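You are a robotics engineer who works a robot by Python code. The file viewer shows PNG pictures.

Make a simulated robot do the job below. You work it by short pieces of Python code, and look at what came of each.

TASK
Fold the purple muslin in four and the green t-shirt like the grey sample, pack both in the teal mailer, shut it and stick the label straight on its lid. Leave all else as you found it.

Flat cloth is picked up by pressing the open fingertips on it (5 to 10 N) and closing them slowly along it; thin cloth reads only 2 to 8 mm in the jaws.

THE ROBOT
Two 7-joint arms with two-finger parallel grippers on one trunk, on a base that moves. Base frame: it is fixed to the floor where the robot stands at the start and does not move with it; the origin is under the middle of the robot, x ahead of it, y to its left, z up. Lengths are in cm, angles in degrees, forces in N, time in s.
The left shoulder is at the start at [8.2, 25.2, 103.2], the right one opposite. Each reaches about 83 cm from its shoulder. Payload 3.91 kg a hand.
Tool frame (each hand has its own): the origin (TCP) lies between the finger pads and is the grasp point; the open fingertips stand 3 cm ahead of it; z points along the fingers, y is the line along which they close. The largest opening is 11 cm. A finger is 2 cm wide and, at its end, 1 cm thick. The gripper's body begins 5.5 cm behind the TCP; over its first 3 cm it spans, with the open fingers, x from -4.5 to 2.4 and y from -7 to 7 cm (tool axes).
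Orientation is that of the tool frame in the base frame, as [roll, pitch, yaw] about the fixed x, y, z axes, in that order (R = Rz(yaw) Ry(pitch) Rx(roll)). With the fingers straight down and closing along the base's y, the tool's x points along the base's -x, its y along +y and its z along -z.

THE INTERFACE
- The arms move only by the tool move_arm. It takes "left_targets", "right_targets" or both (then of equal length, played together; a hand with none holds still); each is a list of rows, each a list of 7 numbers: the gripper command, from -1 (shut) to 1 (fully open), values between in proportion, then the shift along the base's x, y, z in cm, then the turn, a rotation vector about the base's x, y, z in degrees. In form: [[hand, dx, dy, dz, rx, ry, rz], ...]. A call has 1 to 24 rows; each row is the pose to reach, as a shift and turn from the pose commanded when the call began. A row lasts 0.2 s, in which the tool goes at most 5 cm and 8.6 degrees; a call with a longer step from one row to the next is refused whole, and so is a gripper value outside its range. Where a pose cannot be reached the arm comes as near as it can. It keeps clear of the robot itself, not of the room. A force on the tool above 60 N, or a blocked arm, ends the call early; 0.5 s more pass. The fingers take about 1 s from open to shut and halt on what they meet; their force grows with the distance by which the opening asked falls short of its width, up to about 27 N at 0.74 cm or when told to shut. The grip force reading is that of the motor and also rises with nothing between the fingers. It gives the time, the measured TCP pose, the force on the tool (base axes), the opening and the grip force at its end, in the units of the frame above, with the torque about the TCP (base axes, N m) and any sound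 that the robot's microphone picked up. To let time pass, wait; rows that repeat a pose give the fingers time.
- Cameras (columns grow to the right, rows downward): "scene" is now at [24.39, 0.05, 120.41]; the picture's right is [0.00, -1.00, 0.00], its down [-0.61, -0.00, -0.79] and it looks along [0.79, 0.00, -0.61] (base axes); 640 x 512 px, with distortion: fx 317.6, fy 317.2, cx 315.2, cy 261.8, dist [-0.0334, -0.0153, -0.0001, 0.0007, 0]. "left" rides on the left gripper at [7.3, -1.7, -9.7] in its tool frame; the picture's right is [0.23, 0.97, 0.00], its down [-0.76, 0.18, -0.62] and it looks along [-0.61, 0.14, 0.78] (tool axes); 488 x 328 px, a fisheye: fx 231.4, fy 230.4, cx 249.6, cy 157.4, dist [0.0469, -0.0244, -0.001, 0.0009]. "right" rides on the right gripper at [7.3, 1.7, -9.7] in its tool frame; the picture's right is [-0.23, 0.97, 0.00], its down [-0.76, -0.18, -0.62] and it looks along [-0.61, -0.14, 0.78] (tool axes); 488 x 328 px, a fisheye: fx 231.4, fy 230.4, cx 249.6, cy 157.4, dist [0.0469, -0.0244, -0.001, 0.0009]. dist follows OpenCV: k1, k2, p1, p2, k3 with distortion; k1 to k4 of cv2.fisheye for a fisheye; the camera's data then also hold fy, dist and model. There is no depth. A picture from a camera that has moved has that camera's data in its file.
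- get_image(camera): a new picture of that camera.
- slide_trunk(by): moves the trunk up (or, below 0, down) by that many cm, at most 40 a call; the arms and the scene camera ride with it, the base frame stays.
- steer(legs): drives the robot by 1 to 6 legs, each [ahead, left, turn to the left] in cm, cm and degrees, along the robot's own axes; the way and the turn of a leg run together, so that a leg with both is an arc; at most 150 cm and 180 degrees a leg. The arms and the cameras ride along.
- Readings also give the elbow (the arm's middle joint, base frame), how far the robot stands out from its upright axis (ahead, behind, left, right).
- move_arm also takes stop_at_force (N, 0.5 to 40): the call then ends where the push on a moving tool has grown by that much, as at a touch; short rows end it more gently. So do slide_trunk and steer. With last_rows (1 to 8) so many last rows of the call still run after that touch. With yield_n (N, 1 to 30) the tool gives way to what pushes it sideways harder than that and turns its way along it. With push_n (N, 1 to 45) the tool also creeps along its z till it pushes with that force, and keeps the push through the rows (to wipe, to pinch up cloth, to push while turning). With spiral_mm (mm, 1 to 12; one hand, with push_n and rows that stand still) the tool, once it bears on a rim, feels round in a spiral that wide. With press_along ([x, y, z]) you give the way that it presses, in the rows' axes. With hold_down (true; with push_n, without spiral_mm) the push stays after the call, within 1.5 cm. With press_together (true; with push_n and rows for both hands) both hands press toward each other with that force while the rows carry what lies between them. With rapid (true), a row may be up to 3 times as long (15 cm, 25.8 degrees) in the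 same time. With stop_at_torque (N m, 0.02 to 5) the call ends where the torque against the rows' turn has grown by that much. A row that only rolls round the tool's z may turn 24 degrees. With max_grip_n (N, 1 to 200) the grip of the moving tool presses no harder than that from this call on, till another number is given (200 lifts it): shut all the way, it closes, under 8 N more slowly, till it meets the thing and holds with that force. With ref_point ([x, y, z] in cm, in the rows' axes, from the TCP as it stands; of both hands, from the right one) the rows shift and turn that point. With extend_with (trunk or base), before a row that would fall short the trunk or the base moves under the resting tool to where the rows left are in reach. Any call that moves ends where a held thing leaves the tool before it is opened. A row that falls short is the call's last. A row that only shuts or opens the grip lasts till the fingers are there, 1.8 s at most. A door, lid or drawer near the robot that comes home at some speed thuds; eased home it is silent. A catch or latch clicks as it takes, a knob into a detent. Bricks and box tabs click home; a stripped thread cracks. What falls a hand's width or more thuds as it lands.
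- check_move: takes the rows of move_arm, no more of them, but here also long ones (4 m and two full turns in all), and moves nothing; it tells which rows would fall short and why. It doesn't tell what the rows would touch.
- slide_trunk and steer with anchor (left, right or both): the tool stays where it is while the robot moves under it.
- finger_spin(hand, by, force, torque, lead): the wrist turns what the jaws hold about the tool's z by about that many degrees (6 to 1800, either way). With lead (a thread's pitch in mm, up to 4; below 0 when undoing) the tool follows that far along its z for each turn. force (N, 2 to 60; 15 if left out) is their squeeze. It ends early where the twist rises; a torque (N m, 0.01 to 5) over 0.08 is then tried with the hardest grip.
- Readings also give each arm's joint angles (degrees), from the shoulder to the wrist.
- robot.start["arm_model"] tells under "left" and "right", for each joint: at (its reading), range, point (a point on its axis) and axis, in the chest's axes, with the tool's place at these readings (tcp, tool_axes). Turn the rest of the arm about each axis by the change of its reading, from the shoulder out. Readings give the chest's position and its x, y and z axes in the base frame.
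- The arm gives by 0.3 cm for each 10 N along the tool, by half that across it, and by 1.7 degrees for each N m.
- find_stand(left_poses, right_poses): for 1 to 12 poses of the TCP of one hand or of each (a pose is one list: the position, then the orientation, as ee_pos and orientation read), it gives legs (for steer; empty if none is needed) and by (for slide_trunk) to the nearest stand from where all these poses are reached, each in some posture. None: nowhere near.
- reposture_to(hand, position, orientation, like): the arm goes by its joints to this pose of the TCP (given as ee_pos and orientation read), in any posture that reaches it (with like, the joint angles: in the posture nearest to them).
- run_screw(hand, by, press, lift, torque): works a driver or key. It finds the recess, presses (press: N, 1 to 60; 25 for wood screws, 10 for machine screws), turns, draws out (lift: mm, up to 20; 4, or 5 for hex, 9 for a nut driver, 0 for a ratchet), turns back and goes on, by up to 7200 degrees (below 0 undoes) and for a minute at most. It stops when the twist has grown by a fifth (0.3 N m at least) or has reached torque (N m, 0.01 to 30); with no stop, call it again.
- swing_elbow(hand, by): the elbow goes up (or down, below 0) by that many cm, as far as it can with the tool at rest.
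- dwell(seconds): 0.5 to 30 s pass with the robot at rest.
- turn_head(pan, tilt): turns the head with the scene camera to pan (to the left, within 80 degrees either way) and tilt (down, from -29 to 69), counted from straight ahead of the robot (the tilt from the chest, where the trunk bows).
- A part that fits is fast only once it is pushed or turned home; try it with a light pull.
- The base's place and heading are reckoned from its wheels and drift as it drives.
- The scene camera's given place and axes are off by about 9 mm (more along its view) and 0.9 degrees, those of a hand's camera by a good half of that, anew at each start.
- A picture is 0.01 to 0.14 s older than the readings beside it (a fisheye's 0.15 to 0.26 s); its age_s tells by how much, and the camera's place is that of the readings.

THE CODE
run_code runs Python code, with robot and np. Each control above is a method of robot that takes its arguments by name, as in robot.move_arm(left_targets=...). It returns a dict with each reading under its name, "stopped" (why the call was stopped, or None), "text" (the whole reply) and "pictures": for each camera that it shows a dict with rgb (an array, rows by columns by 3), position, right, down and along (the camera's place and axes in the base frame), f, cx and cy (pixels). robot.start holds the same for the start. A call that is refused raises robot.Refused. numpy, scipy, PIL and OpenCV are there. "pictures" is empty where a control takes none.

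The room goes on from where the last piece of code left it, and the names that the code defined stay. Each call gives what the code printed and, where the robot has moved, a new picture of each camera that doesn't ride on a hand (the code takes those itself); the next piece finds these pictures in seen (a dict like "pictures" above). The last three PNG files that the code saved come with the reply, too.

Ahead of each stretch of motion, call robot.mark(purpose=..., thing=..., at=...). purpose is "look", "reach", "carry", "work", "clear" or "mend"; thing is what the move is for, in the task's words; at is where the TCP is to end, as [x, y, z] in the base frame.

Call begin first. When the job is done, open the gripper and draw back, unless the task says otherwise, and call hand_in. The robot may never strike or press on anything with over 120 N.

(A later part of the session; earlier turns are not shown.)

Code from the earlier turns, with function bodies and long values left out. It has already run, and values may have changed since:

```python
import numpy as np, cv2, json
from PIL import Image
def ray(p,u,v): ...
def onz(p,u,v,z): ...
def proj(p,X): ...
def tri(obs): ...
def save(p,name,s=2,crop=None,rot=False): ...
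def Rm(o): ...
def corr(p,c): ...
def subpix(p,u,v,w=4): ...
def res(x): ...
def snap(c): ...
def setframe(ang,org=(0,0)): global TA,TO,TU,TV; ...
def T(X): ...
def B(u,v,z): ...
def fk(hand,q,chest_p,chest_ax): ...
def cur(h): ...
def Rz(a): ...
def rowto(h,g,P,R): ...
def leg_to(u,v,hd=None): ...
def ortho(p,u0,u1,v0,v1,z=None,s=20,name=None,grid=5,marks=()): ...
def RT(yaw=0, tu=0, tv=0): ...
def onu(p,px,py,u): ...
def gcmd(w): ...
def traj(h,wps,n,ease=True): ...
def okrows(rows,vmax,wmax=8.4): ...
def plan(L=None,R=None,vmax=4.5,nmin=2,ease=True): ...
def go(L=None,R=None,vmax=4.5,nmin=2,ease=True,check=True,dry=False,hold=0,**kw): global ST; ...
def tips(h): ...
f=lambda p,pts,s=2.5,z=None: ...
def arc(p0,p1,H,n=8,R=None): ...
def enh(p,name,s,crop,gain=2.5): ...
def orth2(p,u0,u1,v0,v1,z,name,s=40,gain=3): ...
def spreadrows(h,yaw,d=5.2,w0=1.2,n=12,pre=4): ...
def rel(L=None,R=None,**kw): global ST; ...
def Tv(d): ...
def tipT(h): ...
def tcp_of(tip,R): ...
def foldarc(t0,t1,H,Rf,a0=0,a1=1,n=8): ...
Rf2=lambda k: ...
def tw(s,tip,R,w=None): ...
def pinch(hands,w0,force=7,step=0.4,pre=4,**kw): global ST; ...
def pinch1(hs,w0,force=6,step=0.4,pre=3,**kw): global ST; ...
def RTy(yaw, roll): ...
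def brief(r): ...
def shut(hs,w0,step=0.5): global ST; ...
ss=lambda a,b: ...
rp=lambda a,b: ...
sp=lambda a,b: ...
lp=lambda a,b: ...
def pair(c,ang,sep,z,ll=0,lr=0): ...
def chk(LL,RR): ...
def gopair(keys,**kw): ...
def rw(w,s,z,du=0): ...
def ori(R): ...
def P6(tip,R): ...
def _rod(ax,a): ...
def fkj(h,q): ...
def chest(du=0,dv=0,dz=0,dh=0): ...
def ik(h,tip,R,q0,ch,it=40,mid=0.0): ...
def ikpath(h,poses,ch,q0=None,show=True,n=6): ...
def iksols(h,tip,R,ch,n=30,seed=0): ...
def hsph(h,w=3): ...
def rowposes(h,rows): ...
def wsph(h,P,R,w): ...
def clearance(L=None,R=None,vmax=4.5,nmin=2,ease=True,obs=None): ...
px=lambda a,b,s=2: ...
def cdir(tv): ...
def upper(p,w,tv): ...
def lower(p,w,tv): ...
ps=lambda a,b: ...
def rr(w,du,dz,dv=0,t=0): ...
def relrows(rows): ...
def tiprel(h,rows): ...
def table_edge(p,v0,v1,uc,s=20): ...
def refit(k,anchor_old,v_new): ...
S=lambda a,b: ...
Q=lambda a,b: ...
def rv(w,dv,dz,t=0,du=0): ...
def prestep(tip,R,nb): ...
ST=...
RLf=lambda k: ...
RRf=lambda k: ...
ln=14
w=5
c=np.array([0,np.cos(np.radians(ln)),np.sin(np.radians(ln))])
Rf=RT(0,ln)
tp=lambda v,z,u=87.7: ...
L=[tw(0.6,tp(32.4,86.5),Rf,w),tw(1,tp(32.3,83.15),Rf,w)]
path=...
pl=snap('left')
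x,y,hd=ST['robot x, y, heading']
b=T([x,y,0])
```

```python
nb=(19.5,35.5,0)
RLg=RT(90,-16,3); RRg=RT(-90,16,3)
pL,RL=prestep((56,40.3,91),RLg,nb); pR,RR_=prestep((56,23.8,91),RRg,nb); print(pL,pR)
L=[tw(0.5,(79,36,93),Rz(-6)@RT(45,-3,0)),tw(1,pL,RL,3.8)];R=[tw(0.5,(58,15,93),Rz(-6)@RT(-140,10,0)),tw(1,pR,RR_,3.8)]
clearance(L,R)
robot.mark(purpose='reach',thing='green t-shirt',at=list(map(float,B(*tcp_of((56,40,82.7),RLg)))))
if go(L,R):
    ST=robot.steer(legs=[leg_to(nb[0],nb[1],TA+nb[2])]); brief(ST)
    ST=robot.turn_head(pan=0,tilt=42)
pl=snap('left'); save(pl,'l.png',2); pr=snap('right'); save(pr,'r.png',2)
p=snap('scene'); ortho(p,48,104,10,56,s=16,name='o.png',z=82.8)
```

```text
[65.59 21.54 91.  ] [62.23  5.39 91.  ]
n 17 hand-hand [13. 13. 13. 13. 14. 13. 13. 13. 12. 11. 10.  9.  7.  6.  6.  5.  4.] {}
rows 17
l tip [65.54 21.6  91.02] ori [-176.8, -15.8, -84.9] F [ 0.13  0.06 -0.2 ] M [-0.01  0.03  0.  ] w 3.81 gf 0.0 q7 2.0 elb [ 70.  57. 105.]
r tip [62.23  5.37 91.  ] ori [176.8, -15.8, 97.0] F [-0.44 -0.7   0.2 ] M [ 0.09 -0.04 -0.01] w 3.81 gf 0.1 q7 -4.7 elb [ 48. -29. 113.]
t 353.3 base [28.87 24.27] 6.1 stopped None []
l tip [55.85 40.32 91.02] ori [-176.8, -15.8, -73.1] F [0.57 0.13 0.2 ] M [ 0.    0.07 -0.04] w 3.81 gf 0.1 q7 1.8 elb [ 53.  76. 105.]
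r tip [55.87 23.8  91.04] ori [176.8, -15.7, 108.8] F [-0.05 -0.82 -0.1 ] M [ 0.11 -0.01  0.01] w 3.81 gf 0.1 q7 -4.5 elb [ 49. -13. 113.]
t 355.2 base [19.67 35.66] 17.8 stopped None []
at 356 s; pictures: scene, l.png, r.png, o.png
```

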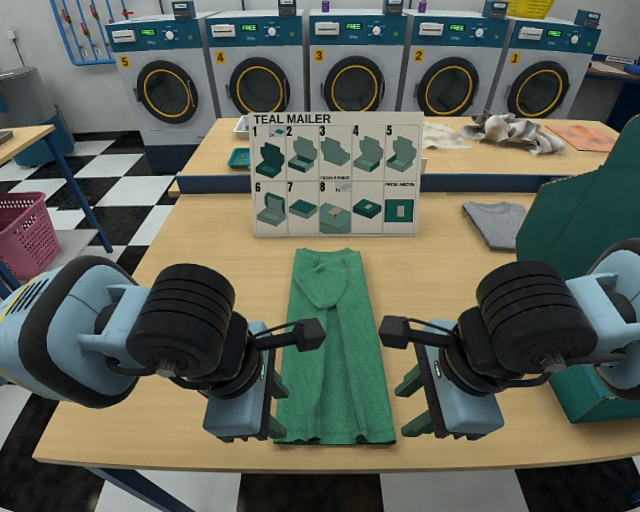

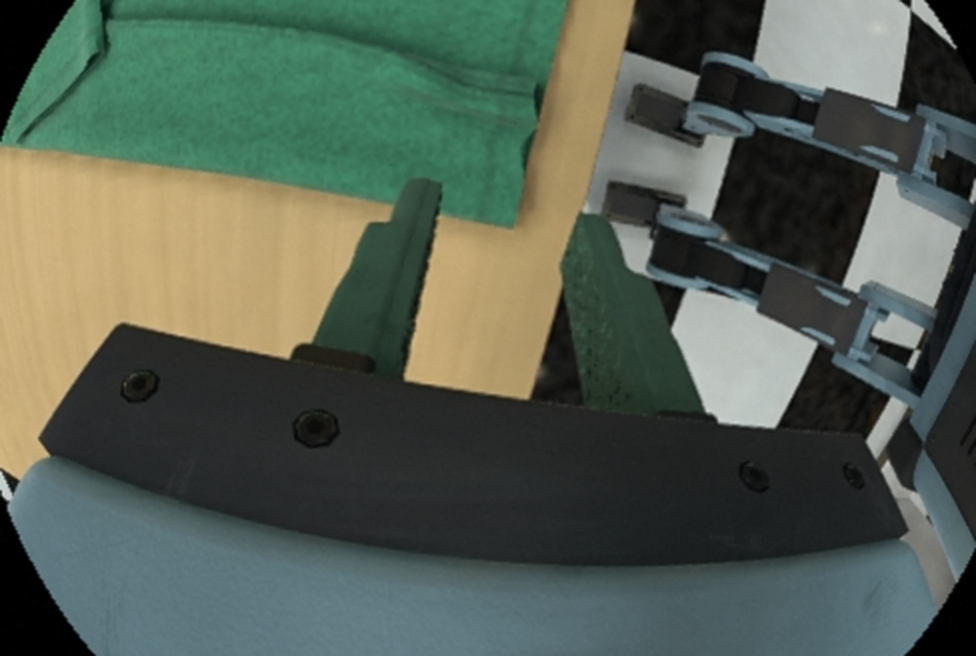

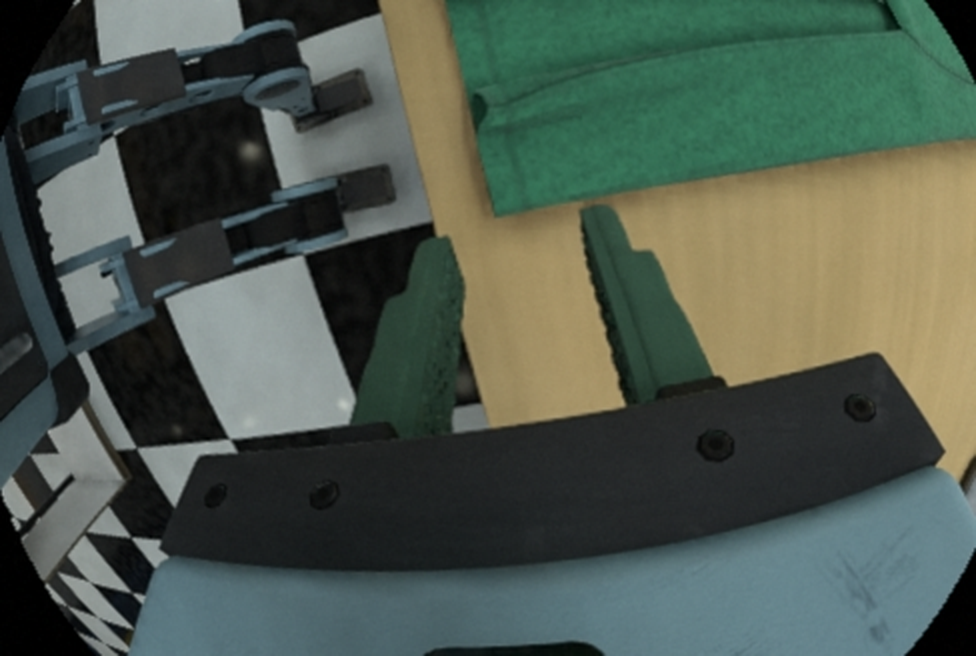

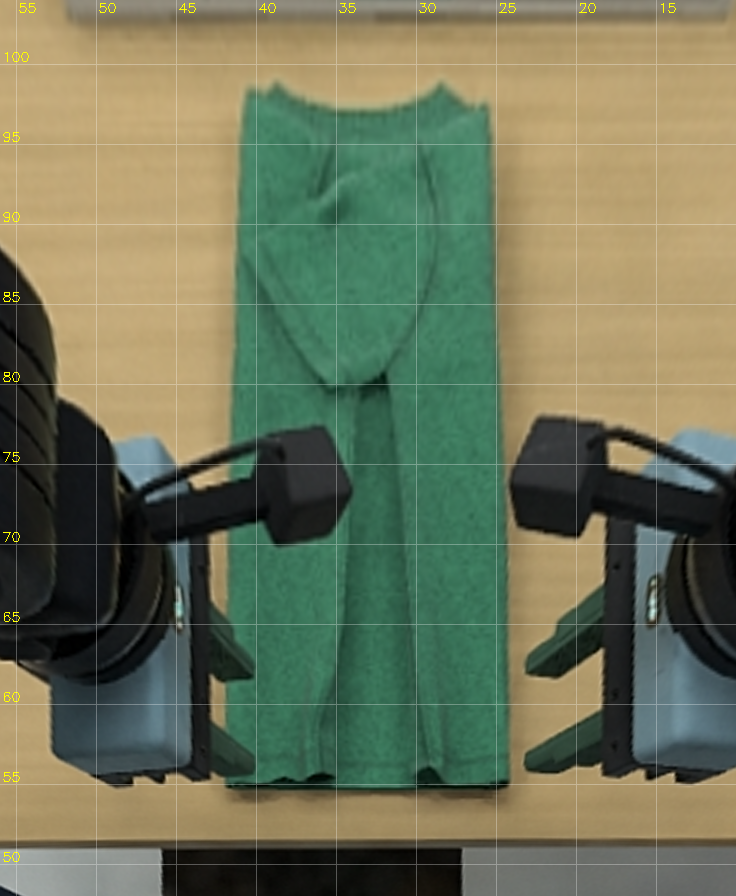

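```python
a=f(pl,[(514,229),(437,216),(568,0)],2,z=82.6); c=f(pr,[(495,217),(585,203),(445,0)],2,z=82.4); print(a,c)
print(f(pl,[(635,0),(535,395)],2),f(pr,[(380,0),(487,425)],2))
tl=np.array([a[0][0]+1.2,a[0][1]-1.5,82.78]); tr=np.array([c[0][0]+1.2,c[0][1]+1.5,82.5]); print(tl,tr)
RLg=RT(90,-15,3); RRg=RT(-90,15,3)
L=[tw(0.6,tl+[0,0,2.5],RLg),tw(1,tl,RLg,3.8)];R=[tw(0.6,tr+[0,0,2.5],RRg),tw(1,tr,RRg,3.8)]
clearance(L,R)
go(L,R,vmax=2.5)
pl=snap('left'); save(pl,'l.png',2); pr=snap('right'); save(pr,'r.png',2)
```

```text
[array([54.66, 42.07, 82.6 ]), array([58.33, 42.2 , 82.6 ]), array([54.67, 31.01, 82.6 ])] [array([54.84, 23.54, 82.4 ]), array([59.27, 23.32, 82.4 ]), array([54.89, 34.36, 82.4 ])]
[array([51.57, 29.84, 82.  ]), array([51.3 , 51.17, 82.  ])] [array([51.86, 35.42, 82.  ]), array([51.6 , 11.45, 82.  ])]
[55.86 40.57 82.78] [56.04 25.04 82.5 ]
n 3 hand-hand [3. 3. 3.] {}
rows 5
l tip [55.89 40.53 82.83] ori [-176.7, -14.9, -73.2] F [ 0.19 -0.38  1.8 ] M [-0.01 -0.04 -0.02] w 3.81 gf 0.2 q7 -2.0 elb [ 51.  77. 101.]
r tip [56.03 25.09 82.51] ori [176.9, -15.2, 108.8] F [-0.34 -0.41  0.9 ] M [ 0.09 -0.07  0.  ] w 3.81 gf 0.1 q7 -3.6 elb [ 50. -11. 108.]
t 357.6 base [19.65 35.68] 17.8 stopped None []
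at 358 s; pictures: scene, l.png, r.png
```

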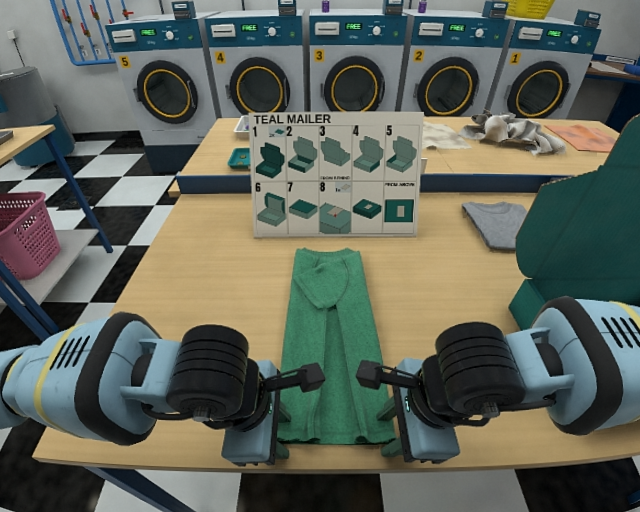

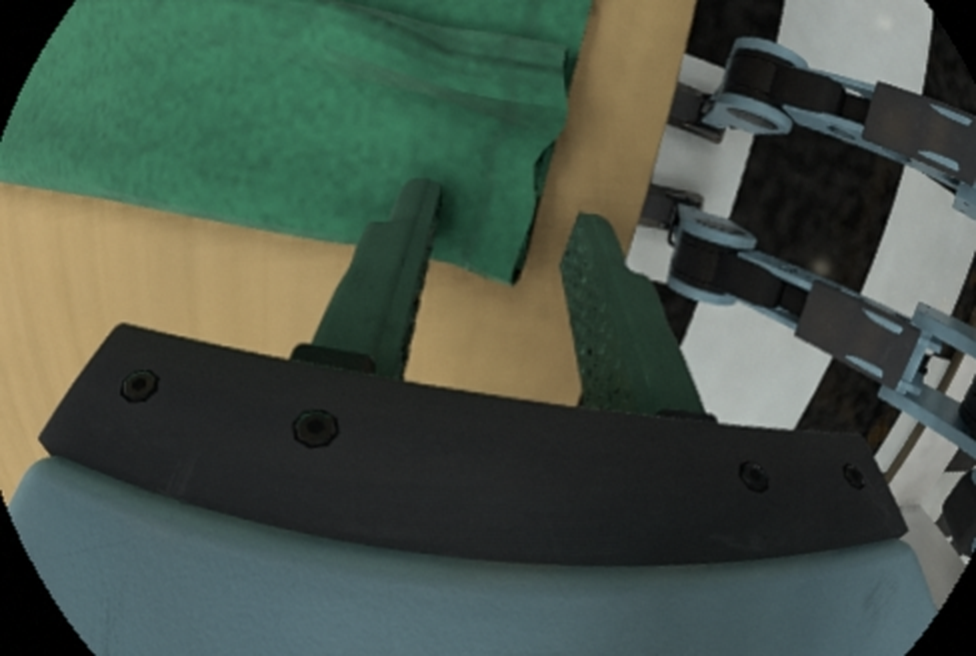

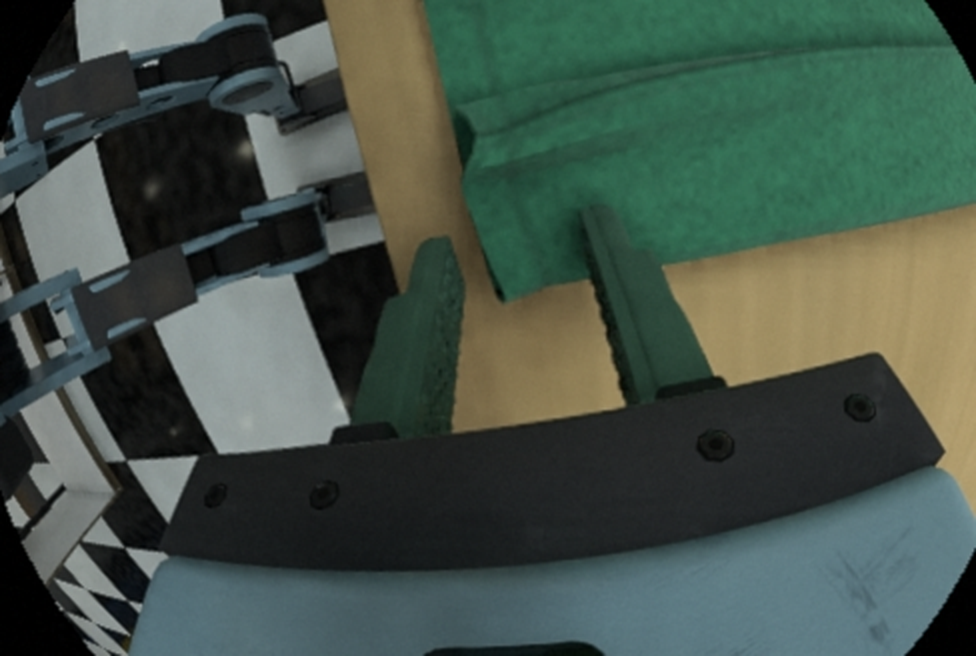

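```python
robot.mark(purpose='work',thing='green t-shirt',at=list(map(float,B(55.5,40.5,88))))
ws=[3.3,2.8,2.3,1.8,1.3,0.8,0.4]
rows=lambda dz:[(w,0.12*(3.8-w),0,dz) for w in ws]+[(0,0.41,0,dz),(0,0.3,0,0.6),(0,-0.3,0,2.0)]
rel(L=rows(-0.03),R=rows(-0.08))
pl=snap('left'); save(pl,'l.png',2); pr=snap('right'); save(pr,'r.png',2)
p=snap('scene'); save(p,'s.png',6,(250,360,420,480))
```

```text
l tip [55.58 40.56 84.79] ori [-177.0, -14.9, -73.1] F [-0.09 -0.29 -0.1 ] M [ 0.   -0.03 -0.02] w 0.33 gf 27.0 q7 -0.8 elb [ 52.  77. 102.]
r tip [55.73 25.08 84.56] ori [176.7, -15.2, 108.9] F [-0.06 -0.51 -0.5 ] M [ 0.11 -0.01  0.02] w 0.3 gf 27.1 q7 -2.8 elb [ 50. -11. 109.]
t 366.2 base [19.65 35.68] 17.8 stopped None []
at 366 s; pictures: scene, l.png, r.png, s.png
```

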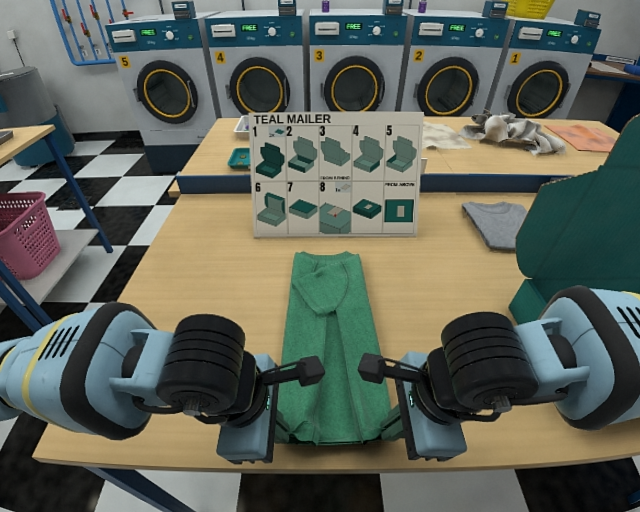

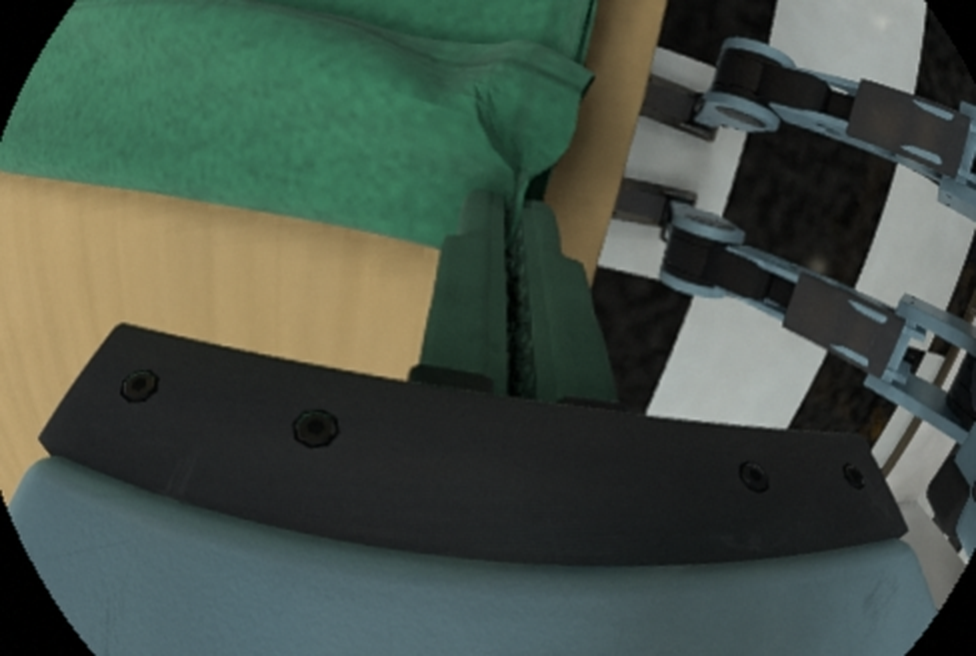

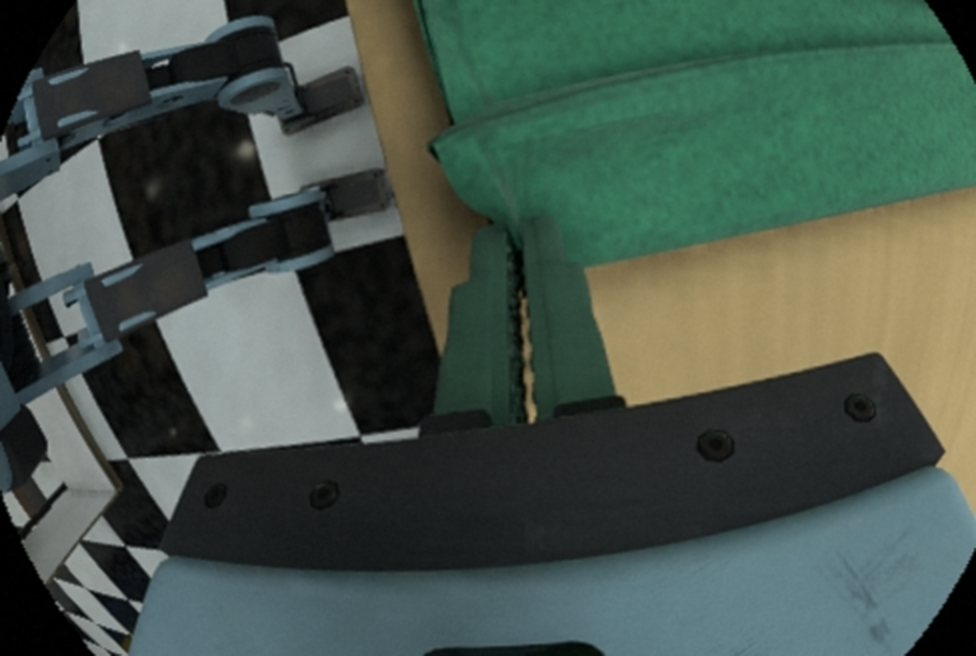

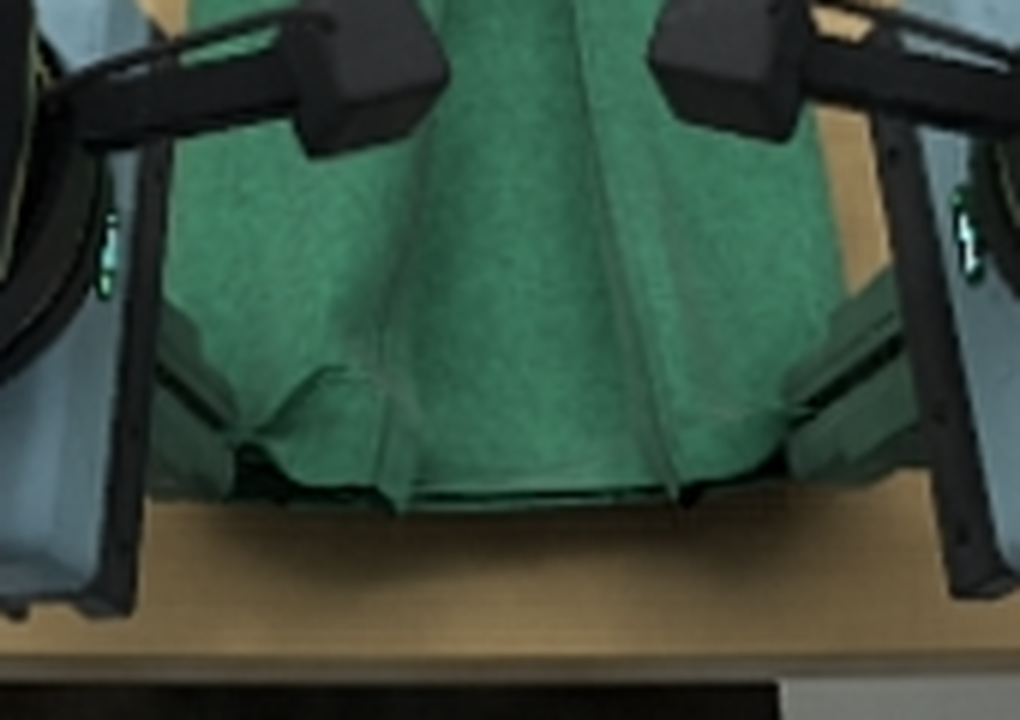

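```python
keys=[(0.2,49.7,84.6,3),(0.45,51.5,91,4),(0.7,56,97.5,3),(1,62.5,101,0)]
L=[tw(s,(u,40.8,z+0.2),RT(90,-15,tv)) for s,u,z,tv in keys]; R=[tw(s,(u+0.15,24.85,z),RT(-90,15,tv)) for s,u,z,tv in keys]
clearance(L,R)
robot.mark(purpose='work',thing='green t-shirt',at=list(map(float,B(87,40,88))))
if go(L,R,vmax=2.5,nmin=16):
    ST=robot.steer(legs=[[9,0,0]]); brief(ST)
pl=snap('left'); save(pl,'l.png',2); pr=snap('right'); save(pr,'r.png',2)
```

```text
n 11 hand-hand [3. 3. 3. 3. 3. 3. 3. 3. 3. 3. 3.] {}
rows 21
l tip [ 62.52  40.81 101.2 ] ori [179.9, -14.8, -72.1] F [ 0.07 -0.44  0.  ] M [-0.02 -0.   -0.01] w 0.3 gf 26.8 q7 -7.4 elb [ 56.  74. 111.]
r tip [ 62.67  24.82 100.97] ori [-180.0, -14.9, 107.8] F [-0.57 -0.13 -0.3 ] M [ 0.09 -0.09 -0.02] w 0.3 gf 27.2 q7 -14.5 elb [ 52.  -9. 117.]
t 371.0 base [19.65 35.68] 17.8 stopped None []
l tip [ 71.62  40.74 101.19] ori [180.0, -14.9, -72.2] F [ 0.13 -0.57 -0.1 ] M [ 0.02  0.03 -0.02] w 0.3 gf 27.0 q7 -7.3 elb [ 65.  74. 111.]
r tip [ 71.75  24.8  100.98] ori [179.9, -14.9, 107.7] F [-0.53 -0.35  0.4 ] M [ 0.09 -0.07  0.  ] w 0.3 gf 27.1 q7 -14.5 elb [ 61.  -9. 117.]
t 372.7 base [28.62 35.71] 18.0 stopped None []
at 373 s; pictures: scene, l.png, r.png
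```

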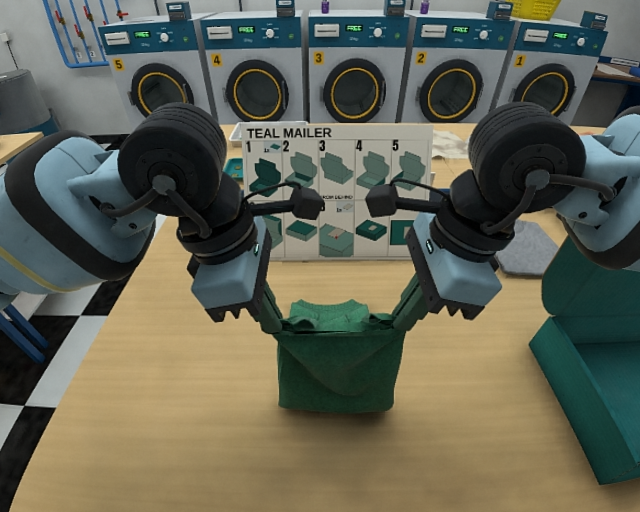

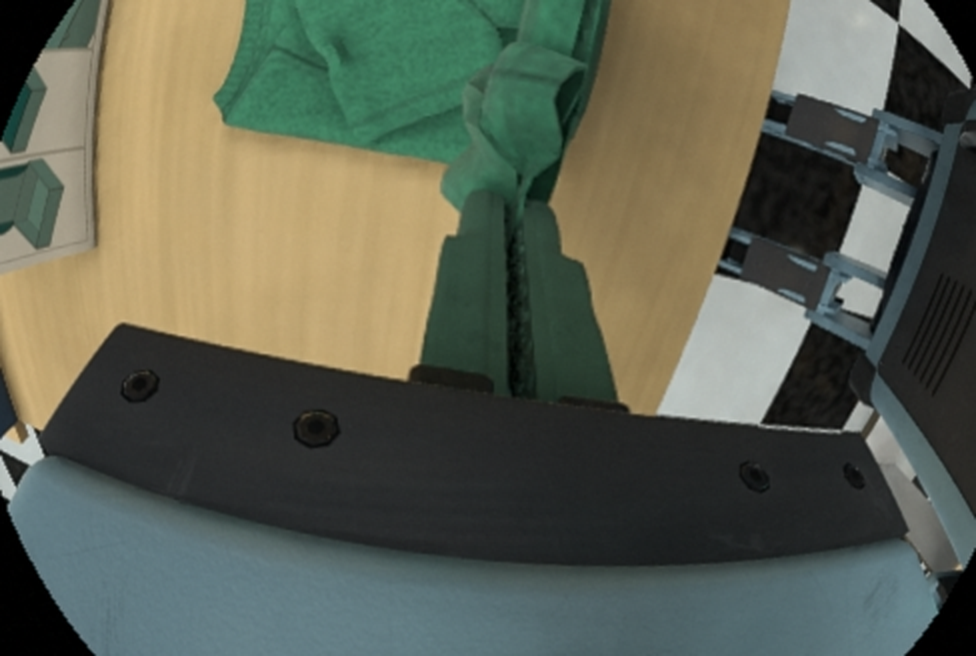

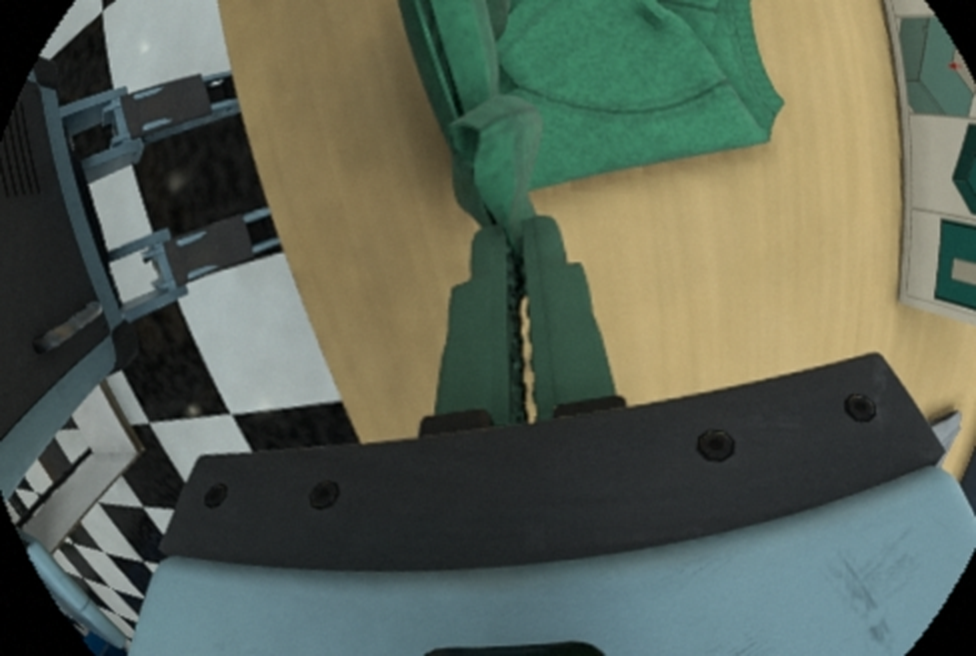

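```python
a=f(pl,[(224,123),(215,98),(440,163)],2,z=82.7); c=f(pr,[(769,142),(784,103),(535,190)],2,z=82.5); print(a,c)
p=snap('scene'); save(p,'s.png',7,(255,280,425,430))
```

```text
[array([90.23, 40.67, 82.7 ]), array([91.22, 38.93, 82.7 ]), array([74.34, 41.33, 82.7 ])] [array([89.93, 24.6 , 82.5 ]), array([91.6 , 27.35, 82.5 ]), array([72.33, 23.84, 82.5 ])]
at 373 s; pictures: s.png
```

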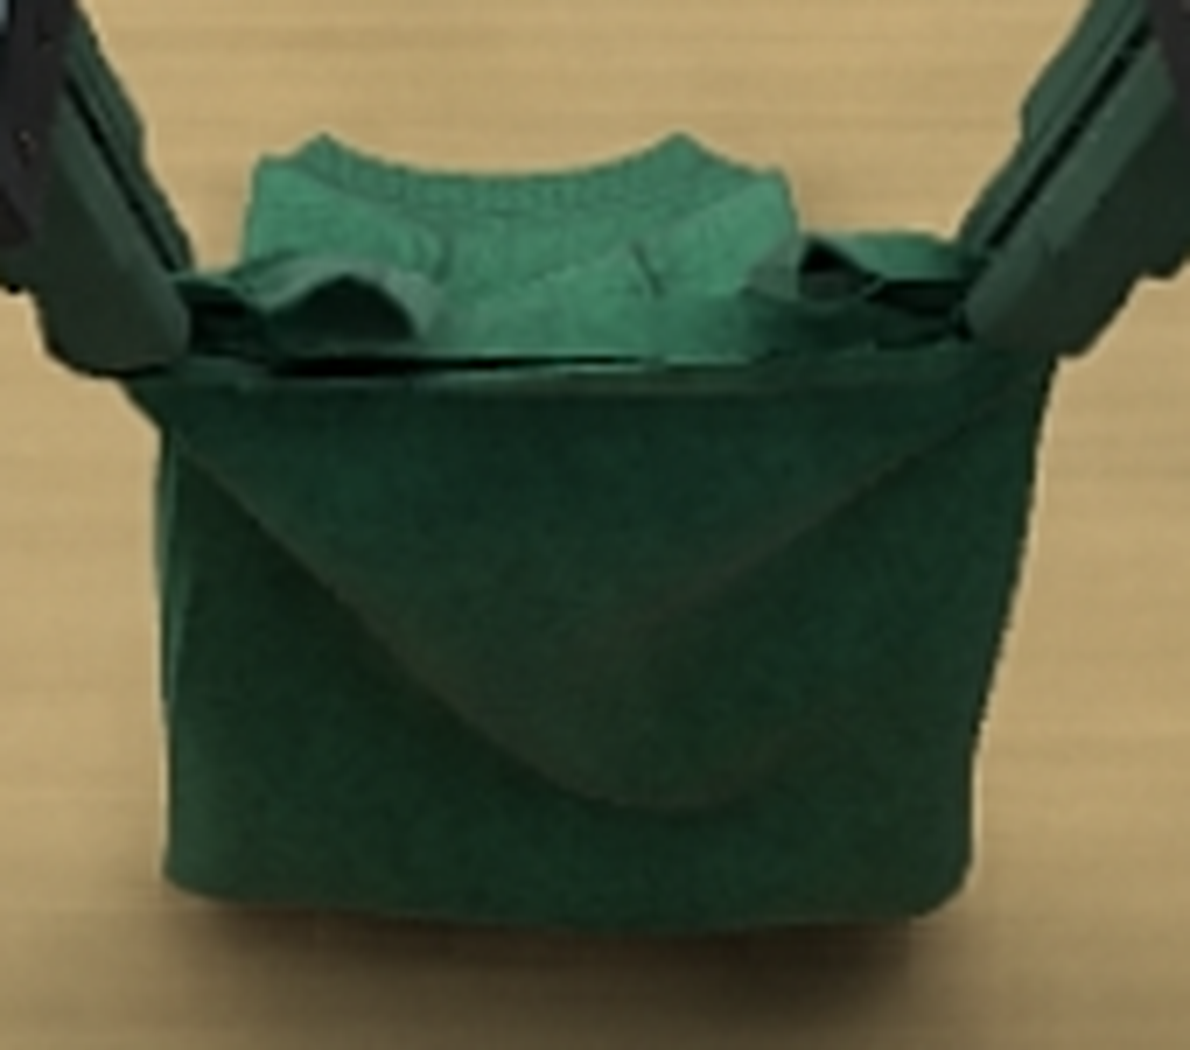

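```python
keys=[(0.28,78,98.8,-3),(0.58,83.5,93.8,-7),(0.82,86.3,88.8,-10),(1,87.3,84.4,-12)]
L=[tw(s,(u,40.6,z+0.2),RT(90,-15,tv)) for s,u,z,tv in keys]; R=[tw(s,(u,24.8,z),RT(-90,15,tv)) for s,u,z,tv in keys]
clearance(L,R)
print(chk([((87.3,40.6,84.6),RT(90,-15,-12)),((91.5,40.6,85),RT(90,-15,0))],[((87.3,24.8,84.4),RT(-90,15,-12)),((91.5,24.8,85),RT(-90,15,0))]))
ikpath('right',[((u,24.8,z),RT(-90,15,tv)) for s,u,z,tv in keys],chest())
go(L,R,vmax=2.5,nmin=12)
pl=snap('left'); save(pl,'l.png',2); pr=snap('right'); save(pr,'r.png',2)
p=snap('scene'); save(p,'s.png',7,(255,280,425,430))
```

```text
n 9 hand-hand [3. 3. 3. 3. 3. 3. 3. 3. 3.] {}
every row is in reach
  r [78. 25. 99.] [117.  37. -83. 100. -78.  85. -26.] err 0.0 elb [ 63.  -7. 116.]
  r [84. 25. 94.] [112.  30. -86.  82. -78.  85. -37.] err 0.0 elb [ 65.  -3. 114.]
  r [86. 25. 89.] [108.  24. -87.  68. -78.  84. -46.] err 0.0 elb [ 66.  -0. 111.]
  r [87. 25. 84.] [105.  20. -88.  59. -79.  83. -51.] err 0.0 elb [ 66.   2. 109.]
rows 16
l tip [87.31 40.61 84.64] ori [167.5, -14.5, -69.0] F [0.25 0.13 0.8 ] M [-0.06 -0.02  0.01] w 0.3 gf 27.0 q7 -48.3 elb [ 66.  64. 106.]
r tip [87.31 24.81 84.41] ori [-167.7, -14.6, 104.9] F [-0.66 -0.42  0.6 ] M [ 0.07 -0.13 -0.03] w 0.3 gf 26.9 q7 -51.3 elb [ 66.   2. 109.]
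t 376.6 base [28.64 35.72] 18.0 stopped None []
at 377 s; pictures: scene, l.png, r.png, s.png
```

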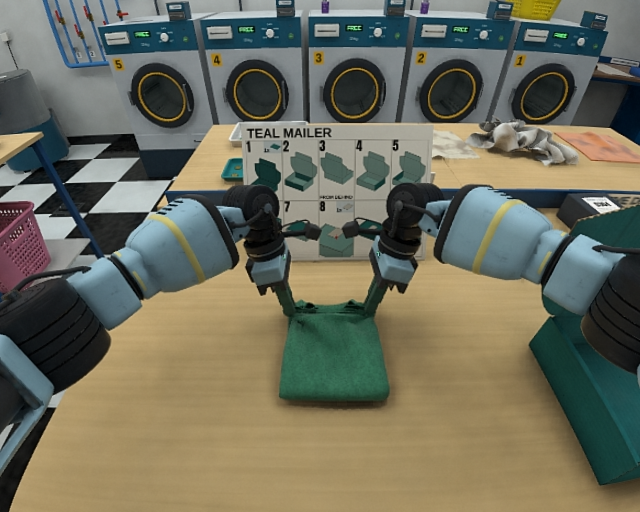

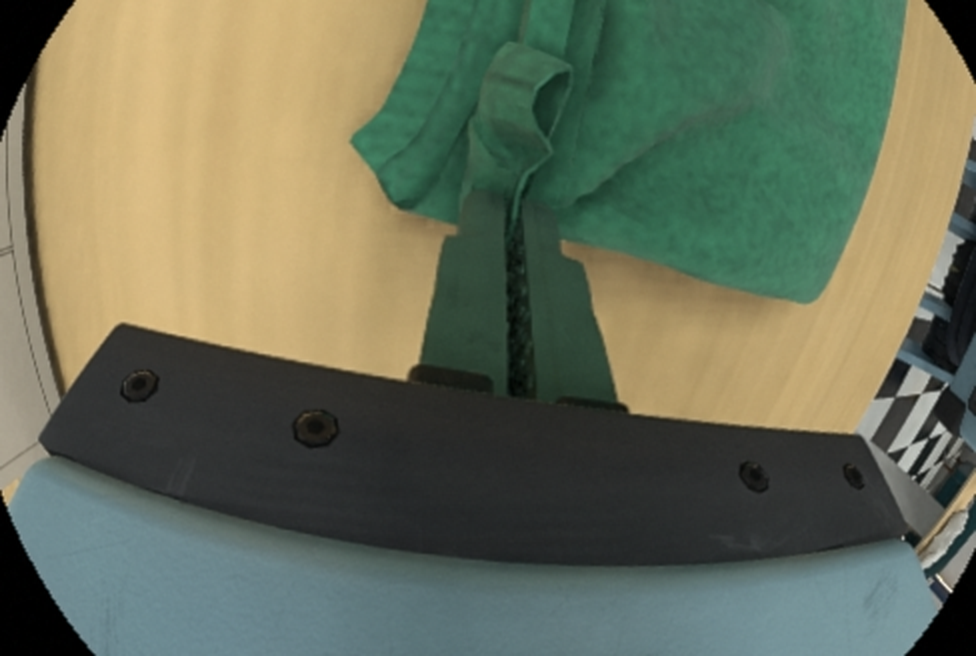

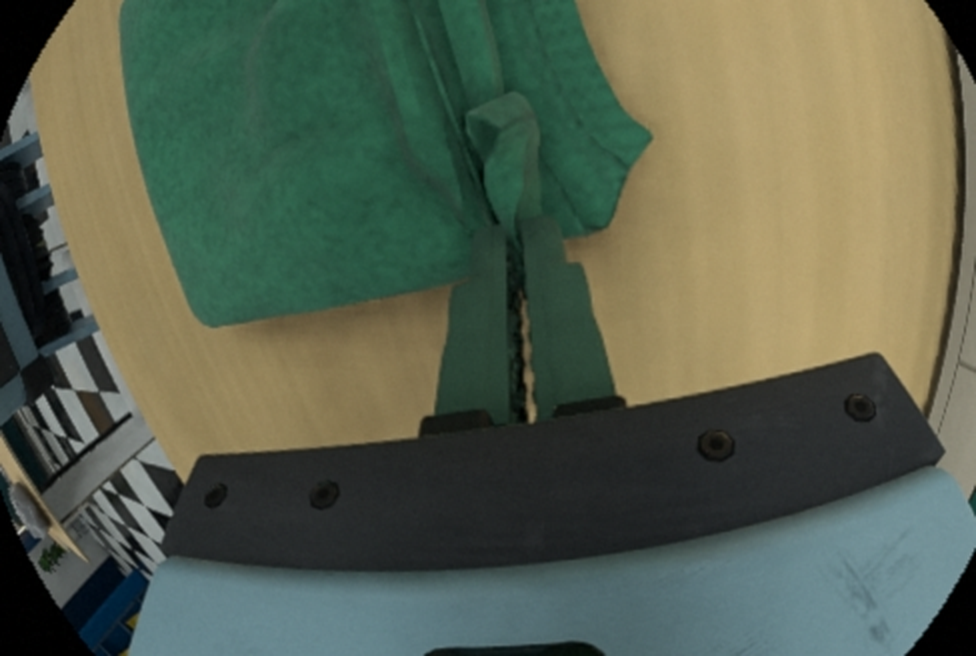

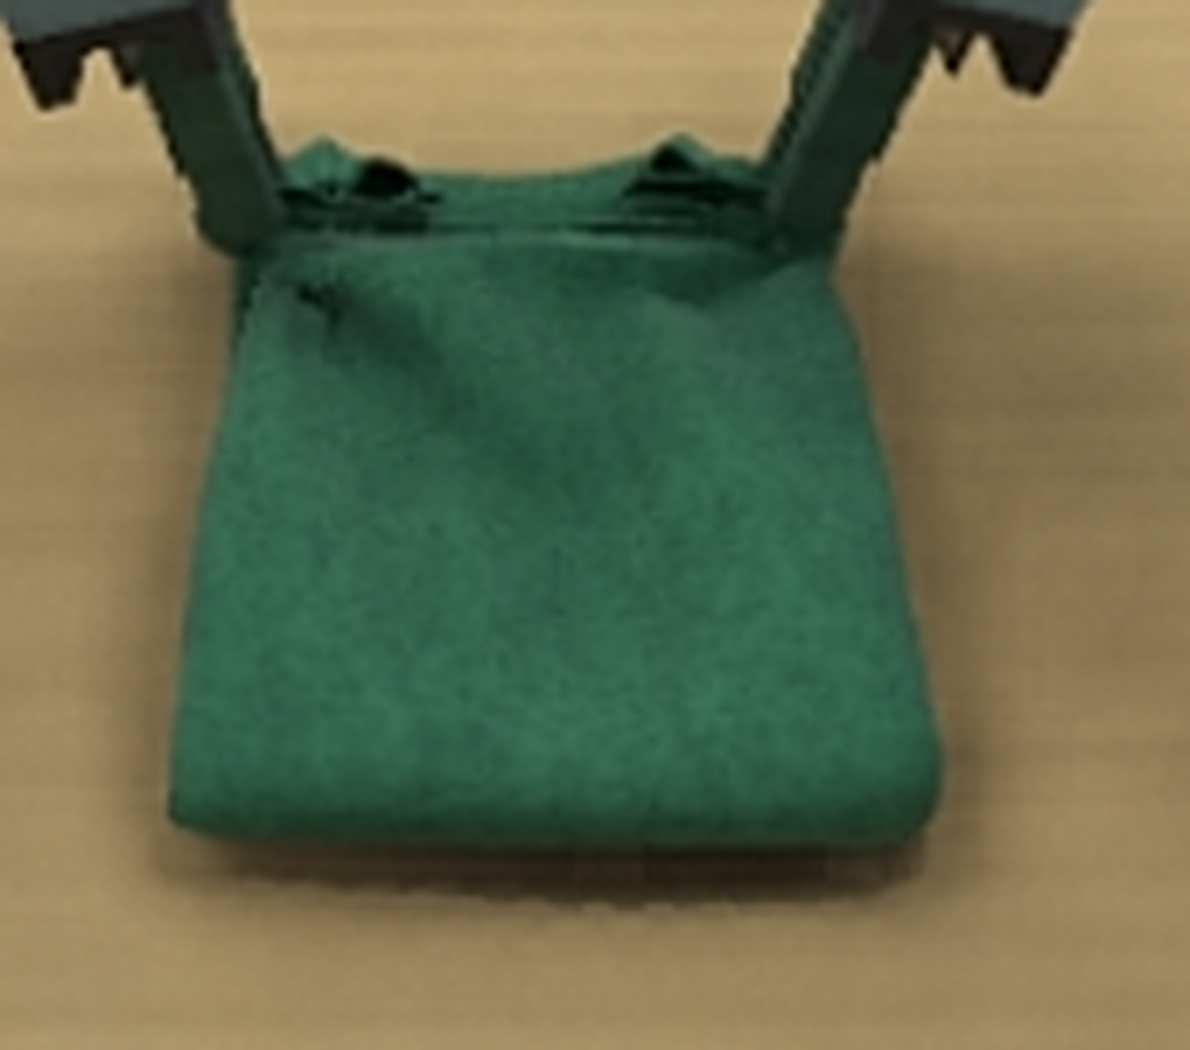

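```python
Lr=[rr(0,0.8,0,0,1),rr(1.6,1.2,0,0,3),rr(1.6,2.0,0,0,6),rr(1.6,2.9,0,0,9),rr(1.6,3.8,0.1,0,12),rr(1.6,4.7,0.4,0,14),rr(1.8,5.3,1.6,0,16),rr(2.2,5.0,4,0.3,17),rr(2.8,3.8,7,0.5,17),rr(3.4,2,9.5,0.5,16)]
Rr=[rr(0,0.8,0,0,1),rr(1.6,1.2,0,0,3),rr(1.6,2.0,0,0,6),rr(1.6,2.9,0,0,9),rr(1.6,3.8,0.1,0,12),rr(1.6,4.7,0.4,0,14),rr(1.8,5.3,1.6,0,17),rr(2.2,4.5,4,0,20),rr(2.8,2,7,0,24),rr(3.4,-1.5,9.5,0,28)]
Lr=tiprel('left',Lr);Rr=tiprel('right',Rr)
t=robot.check_move(left_targets=relrows(Lr),right_targets=relrows(Rr))['text']; print(t)
if 'every' in t:
    robot.mark(purpose='clear',thing='green t-shirt',at=list(map(float,B(89,41,97))))
    rel(L=Lr,R=Rr)
pl=snap('left'); save(pl,'l.png',2); pr=snap('right'); save(pr,'r.png',2)
p=snap('scene'); ortho(p,62,98,16,50,s=25,name='o.png',z=83.8)
```

```text
every row is in reach
l tip [89.32 41.12 94.04] ori [-175.6, -14.9, -73.1] F [ 0.57 -0.18  0.  ] M [ 0.03  0.06 -0.02] w 3.4 gf 0.1 q7 -38.7 elb [ 67.  69. 110.]
r tip [85.78 24.77 93.92] ori [163.2, -14.4, 112.0] F [ 0.26 -0.5   0.1 ] M [0.06 0.04 0.04] w 3.4 gf 0.1 q7 -27.9 elb [ 63.  -7. 114.]
t 379.0 base [28.63 35.72] 18.0 stopped None []
at 379 s; pictures: scene, l.png, r.png, o.png
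```

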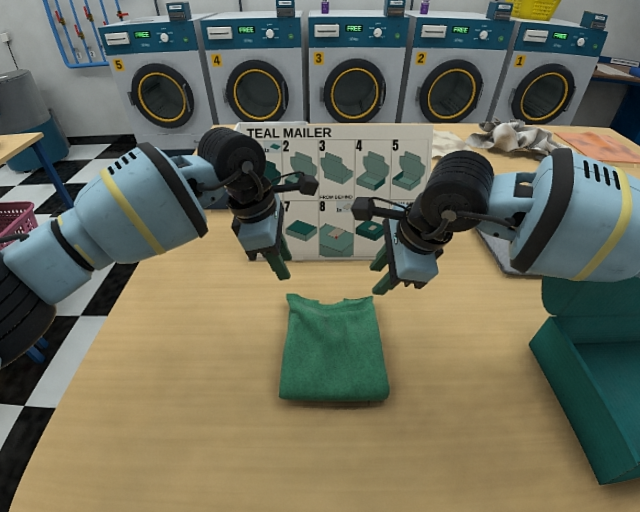

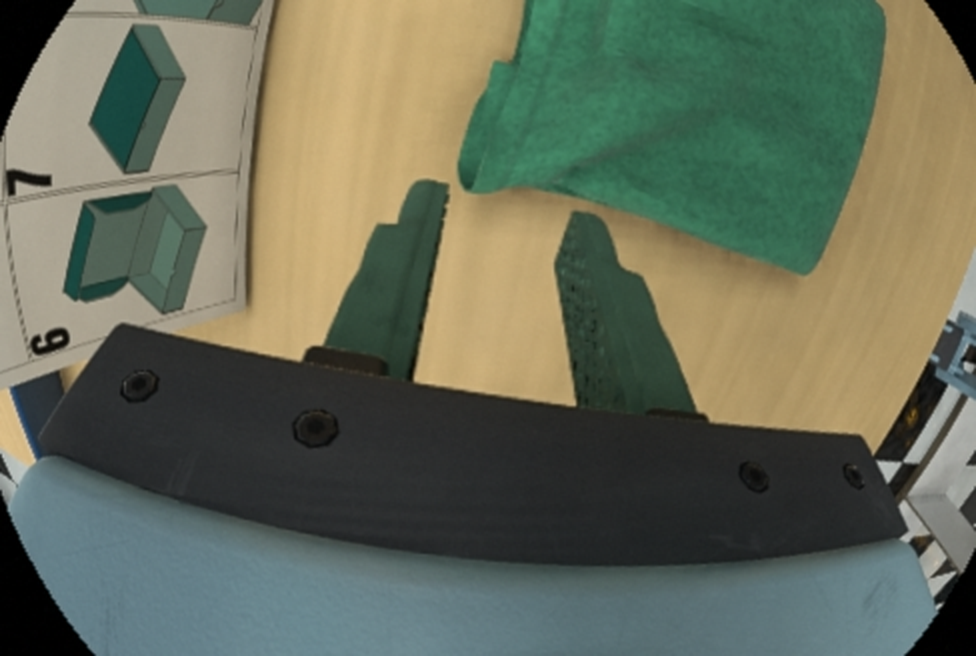

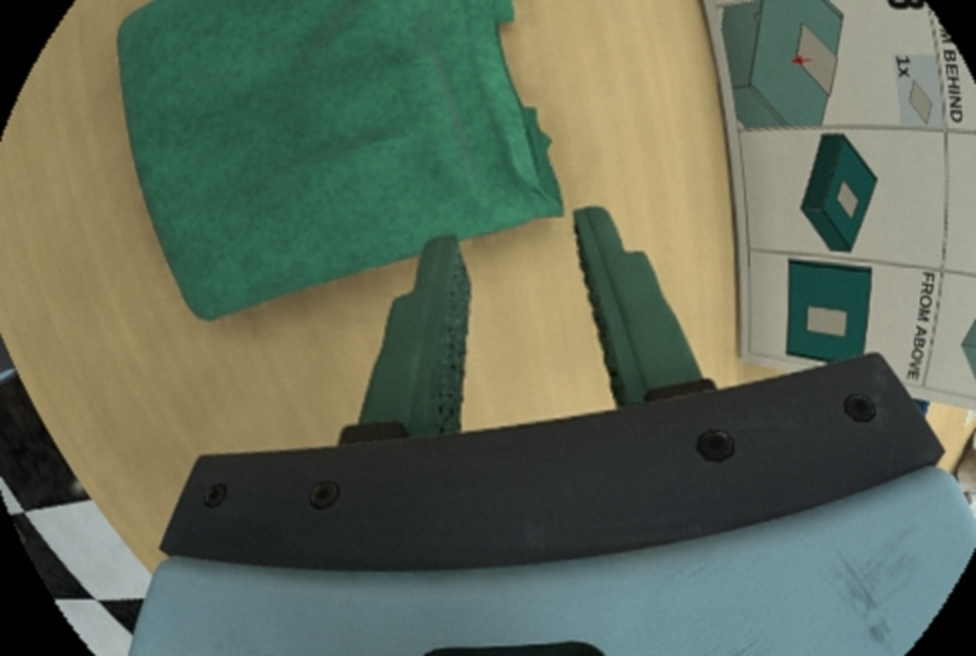

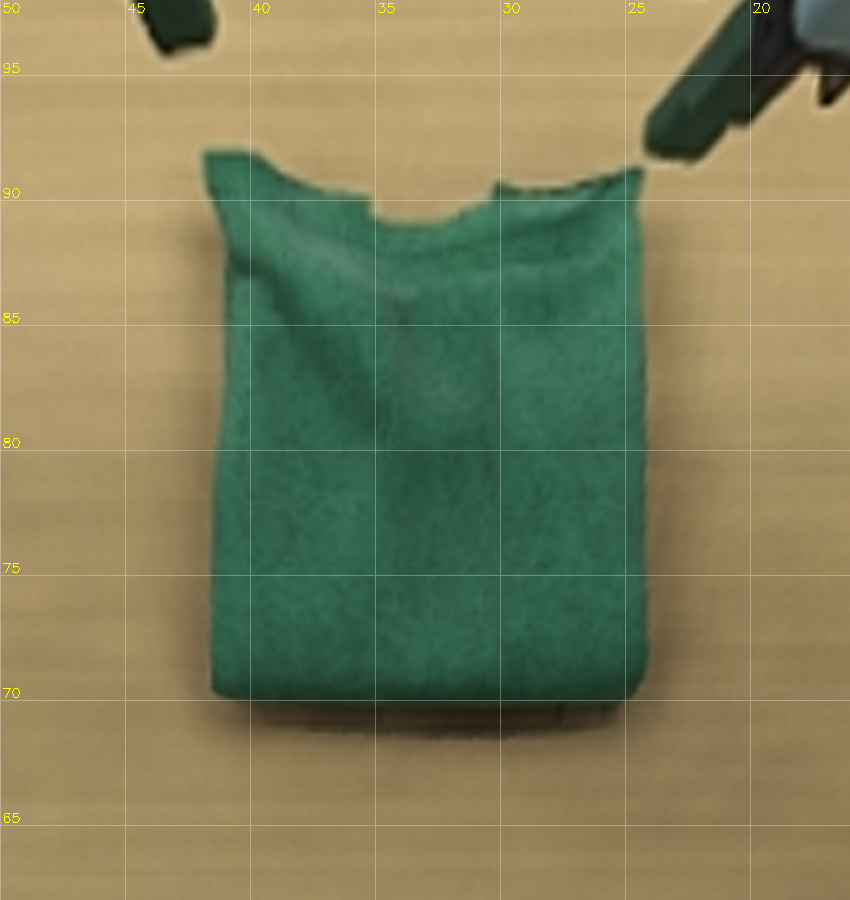

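```python
def planeview(p,O,A,Bv,w,h,s,name):
    a=(np.arange(int(w*s))+.5)/s; b_=(np.arange(int(h*s))+.5)/s
    X=np.array(O)[None,None]+a[None,:,None]*np.array(A)+b_[:,None,None]*np.array(Bv)
    Xb=TO+X[...,0:1]*TU+X[...,1:2]*TV+X[...,2:3]*np.array([0,0,1.])
    px_=proj(p,Xb.reshape(-1,3)).reshape(*X.shape[:2],2).astype(np.float32)
    im=cv2.remap(p['rgb'],px_[...,0],px_[...,1],cv2.INTER_CUBIC)
    if name: Image.fromarray(im).save(name)
    return im
al=np.radians(27); up=np.array([np.sin(al),0,np.cos(al)])
_=planeview(pr,np.array([103.5,38,82])+up*18,[0,-1,0],-up,30,19,40,'c1.png')
_=planeview(pl,np.array([103.5,53,82])+up*18,[0,-1,0],-up,26,19,40,'c2.png')
```

```text
at 379 s; pictures: c1.png, c2.png
```

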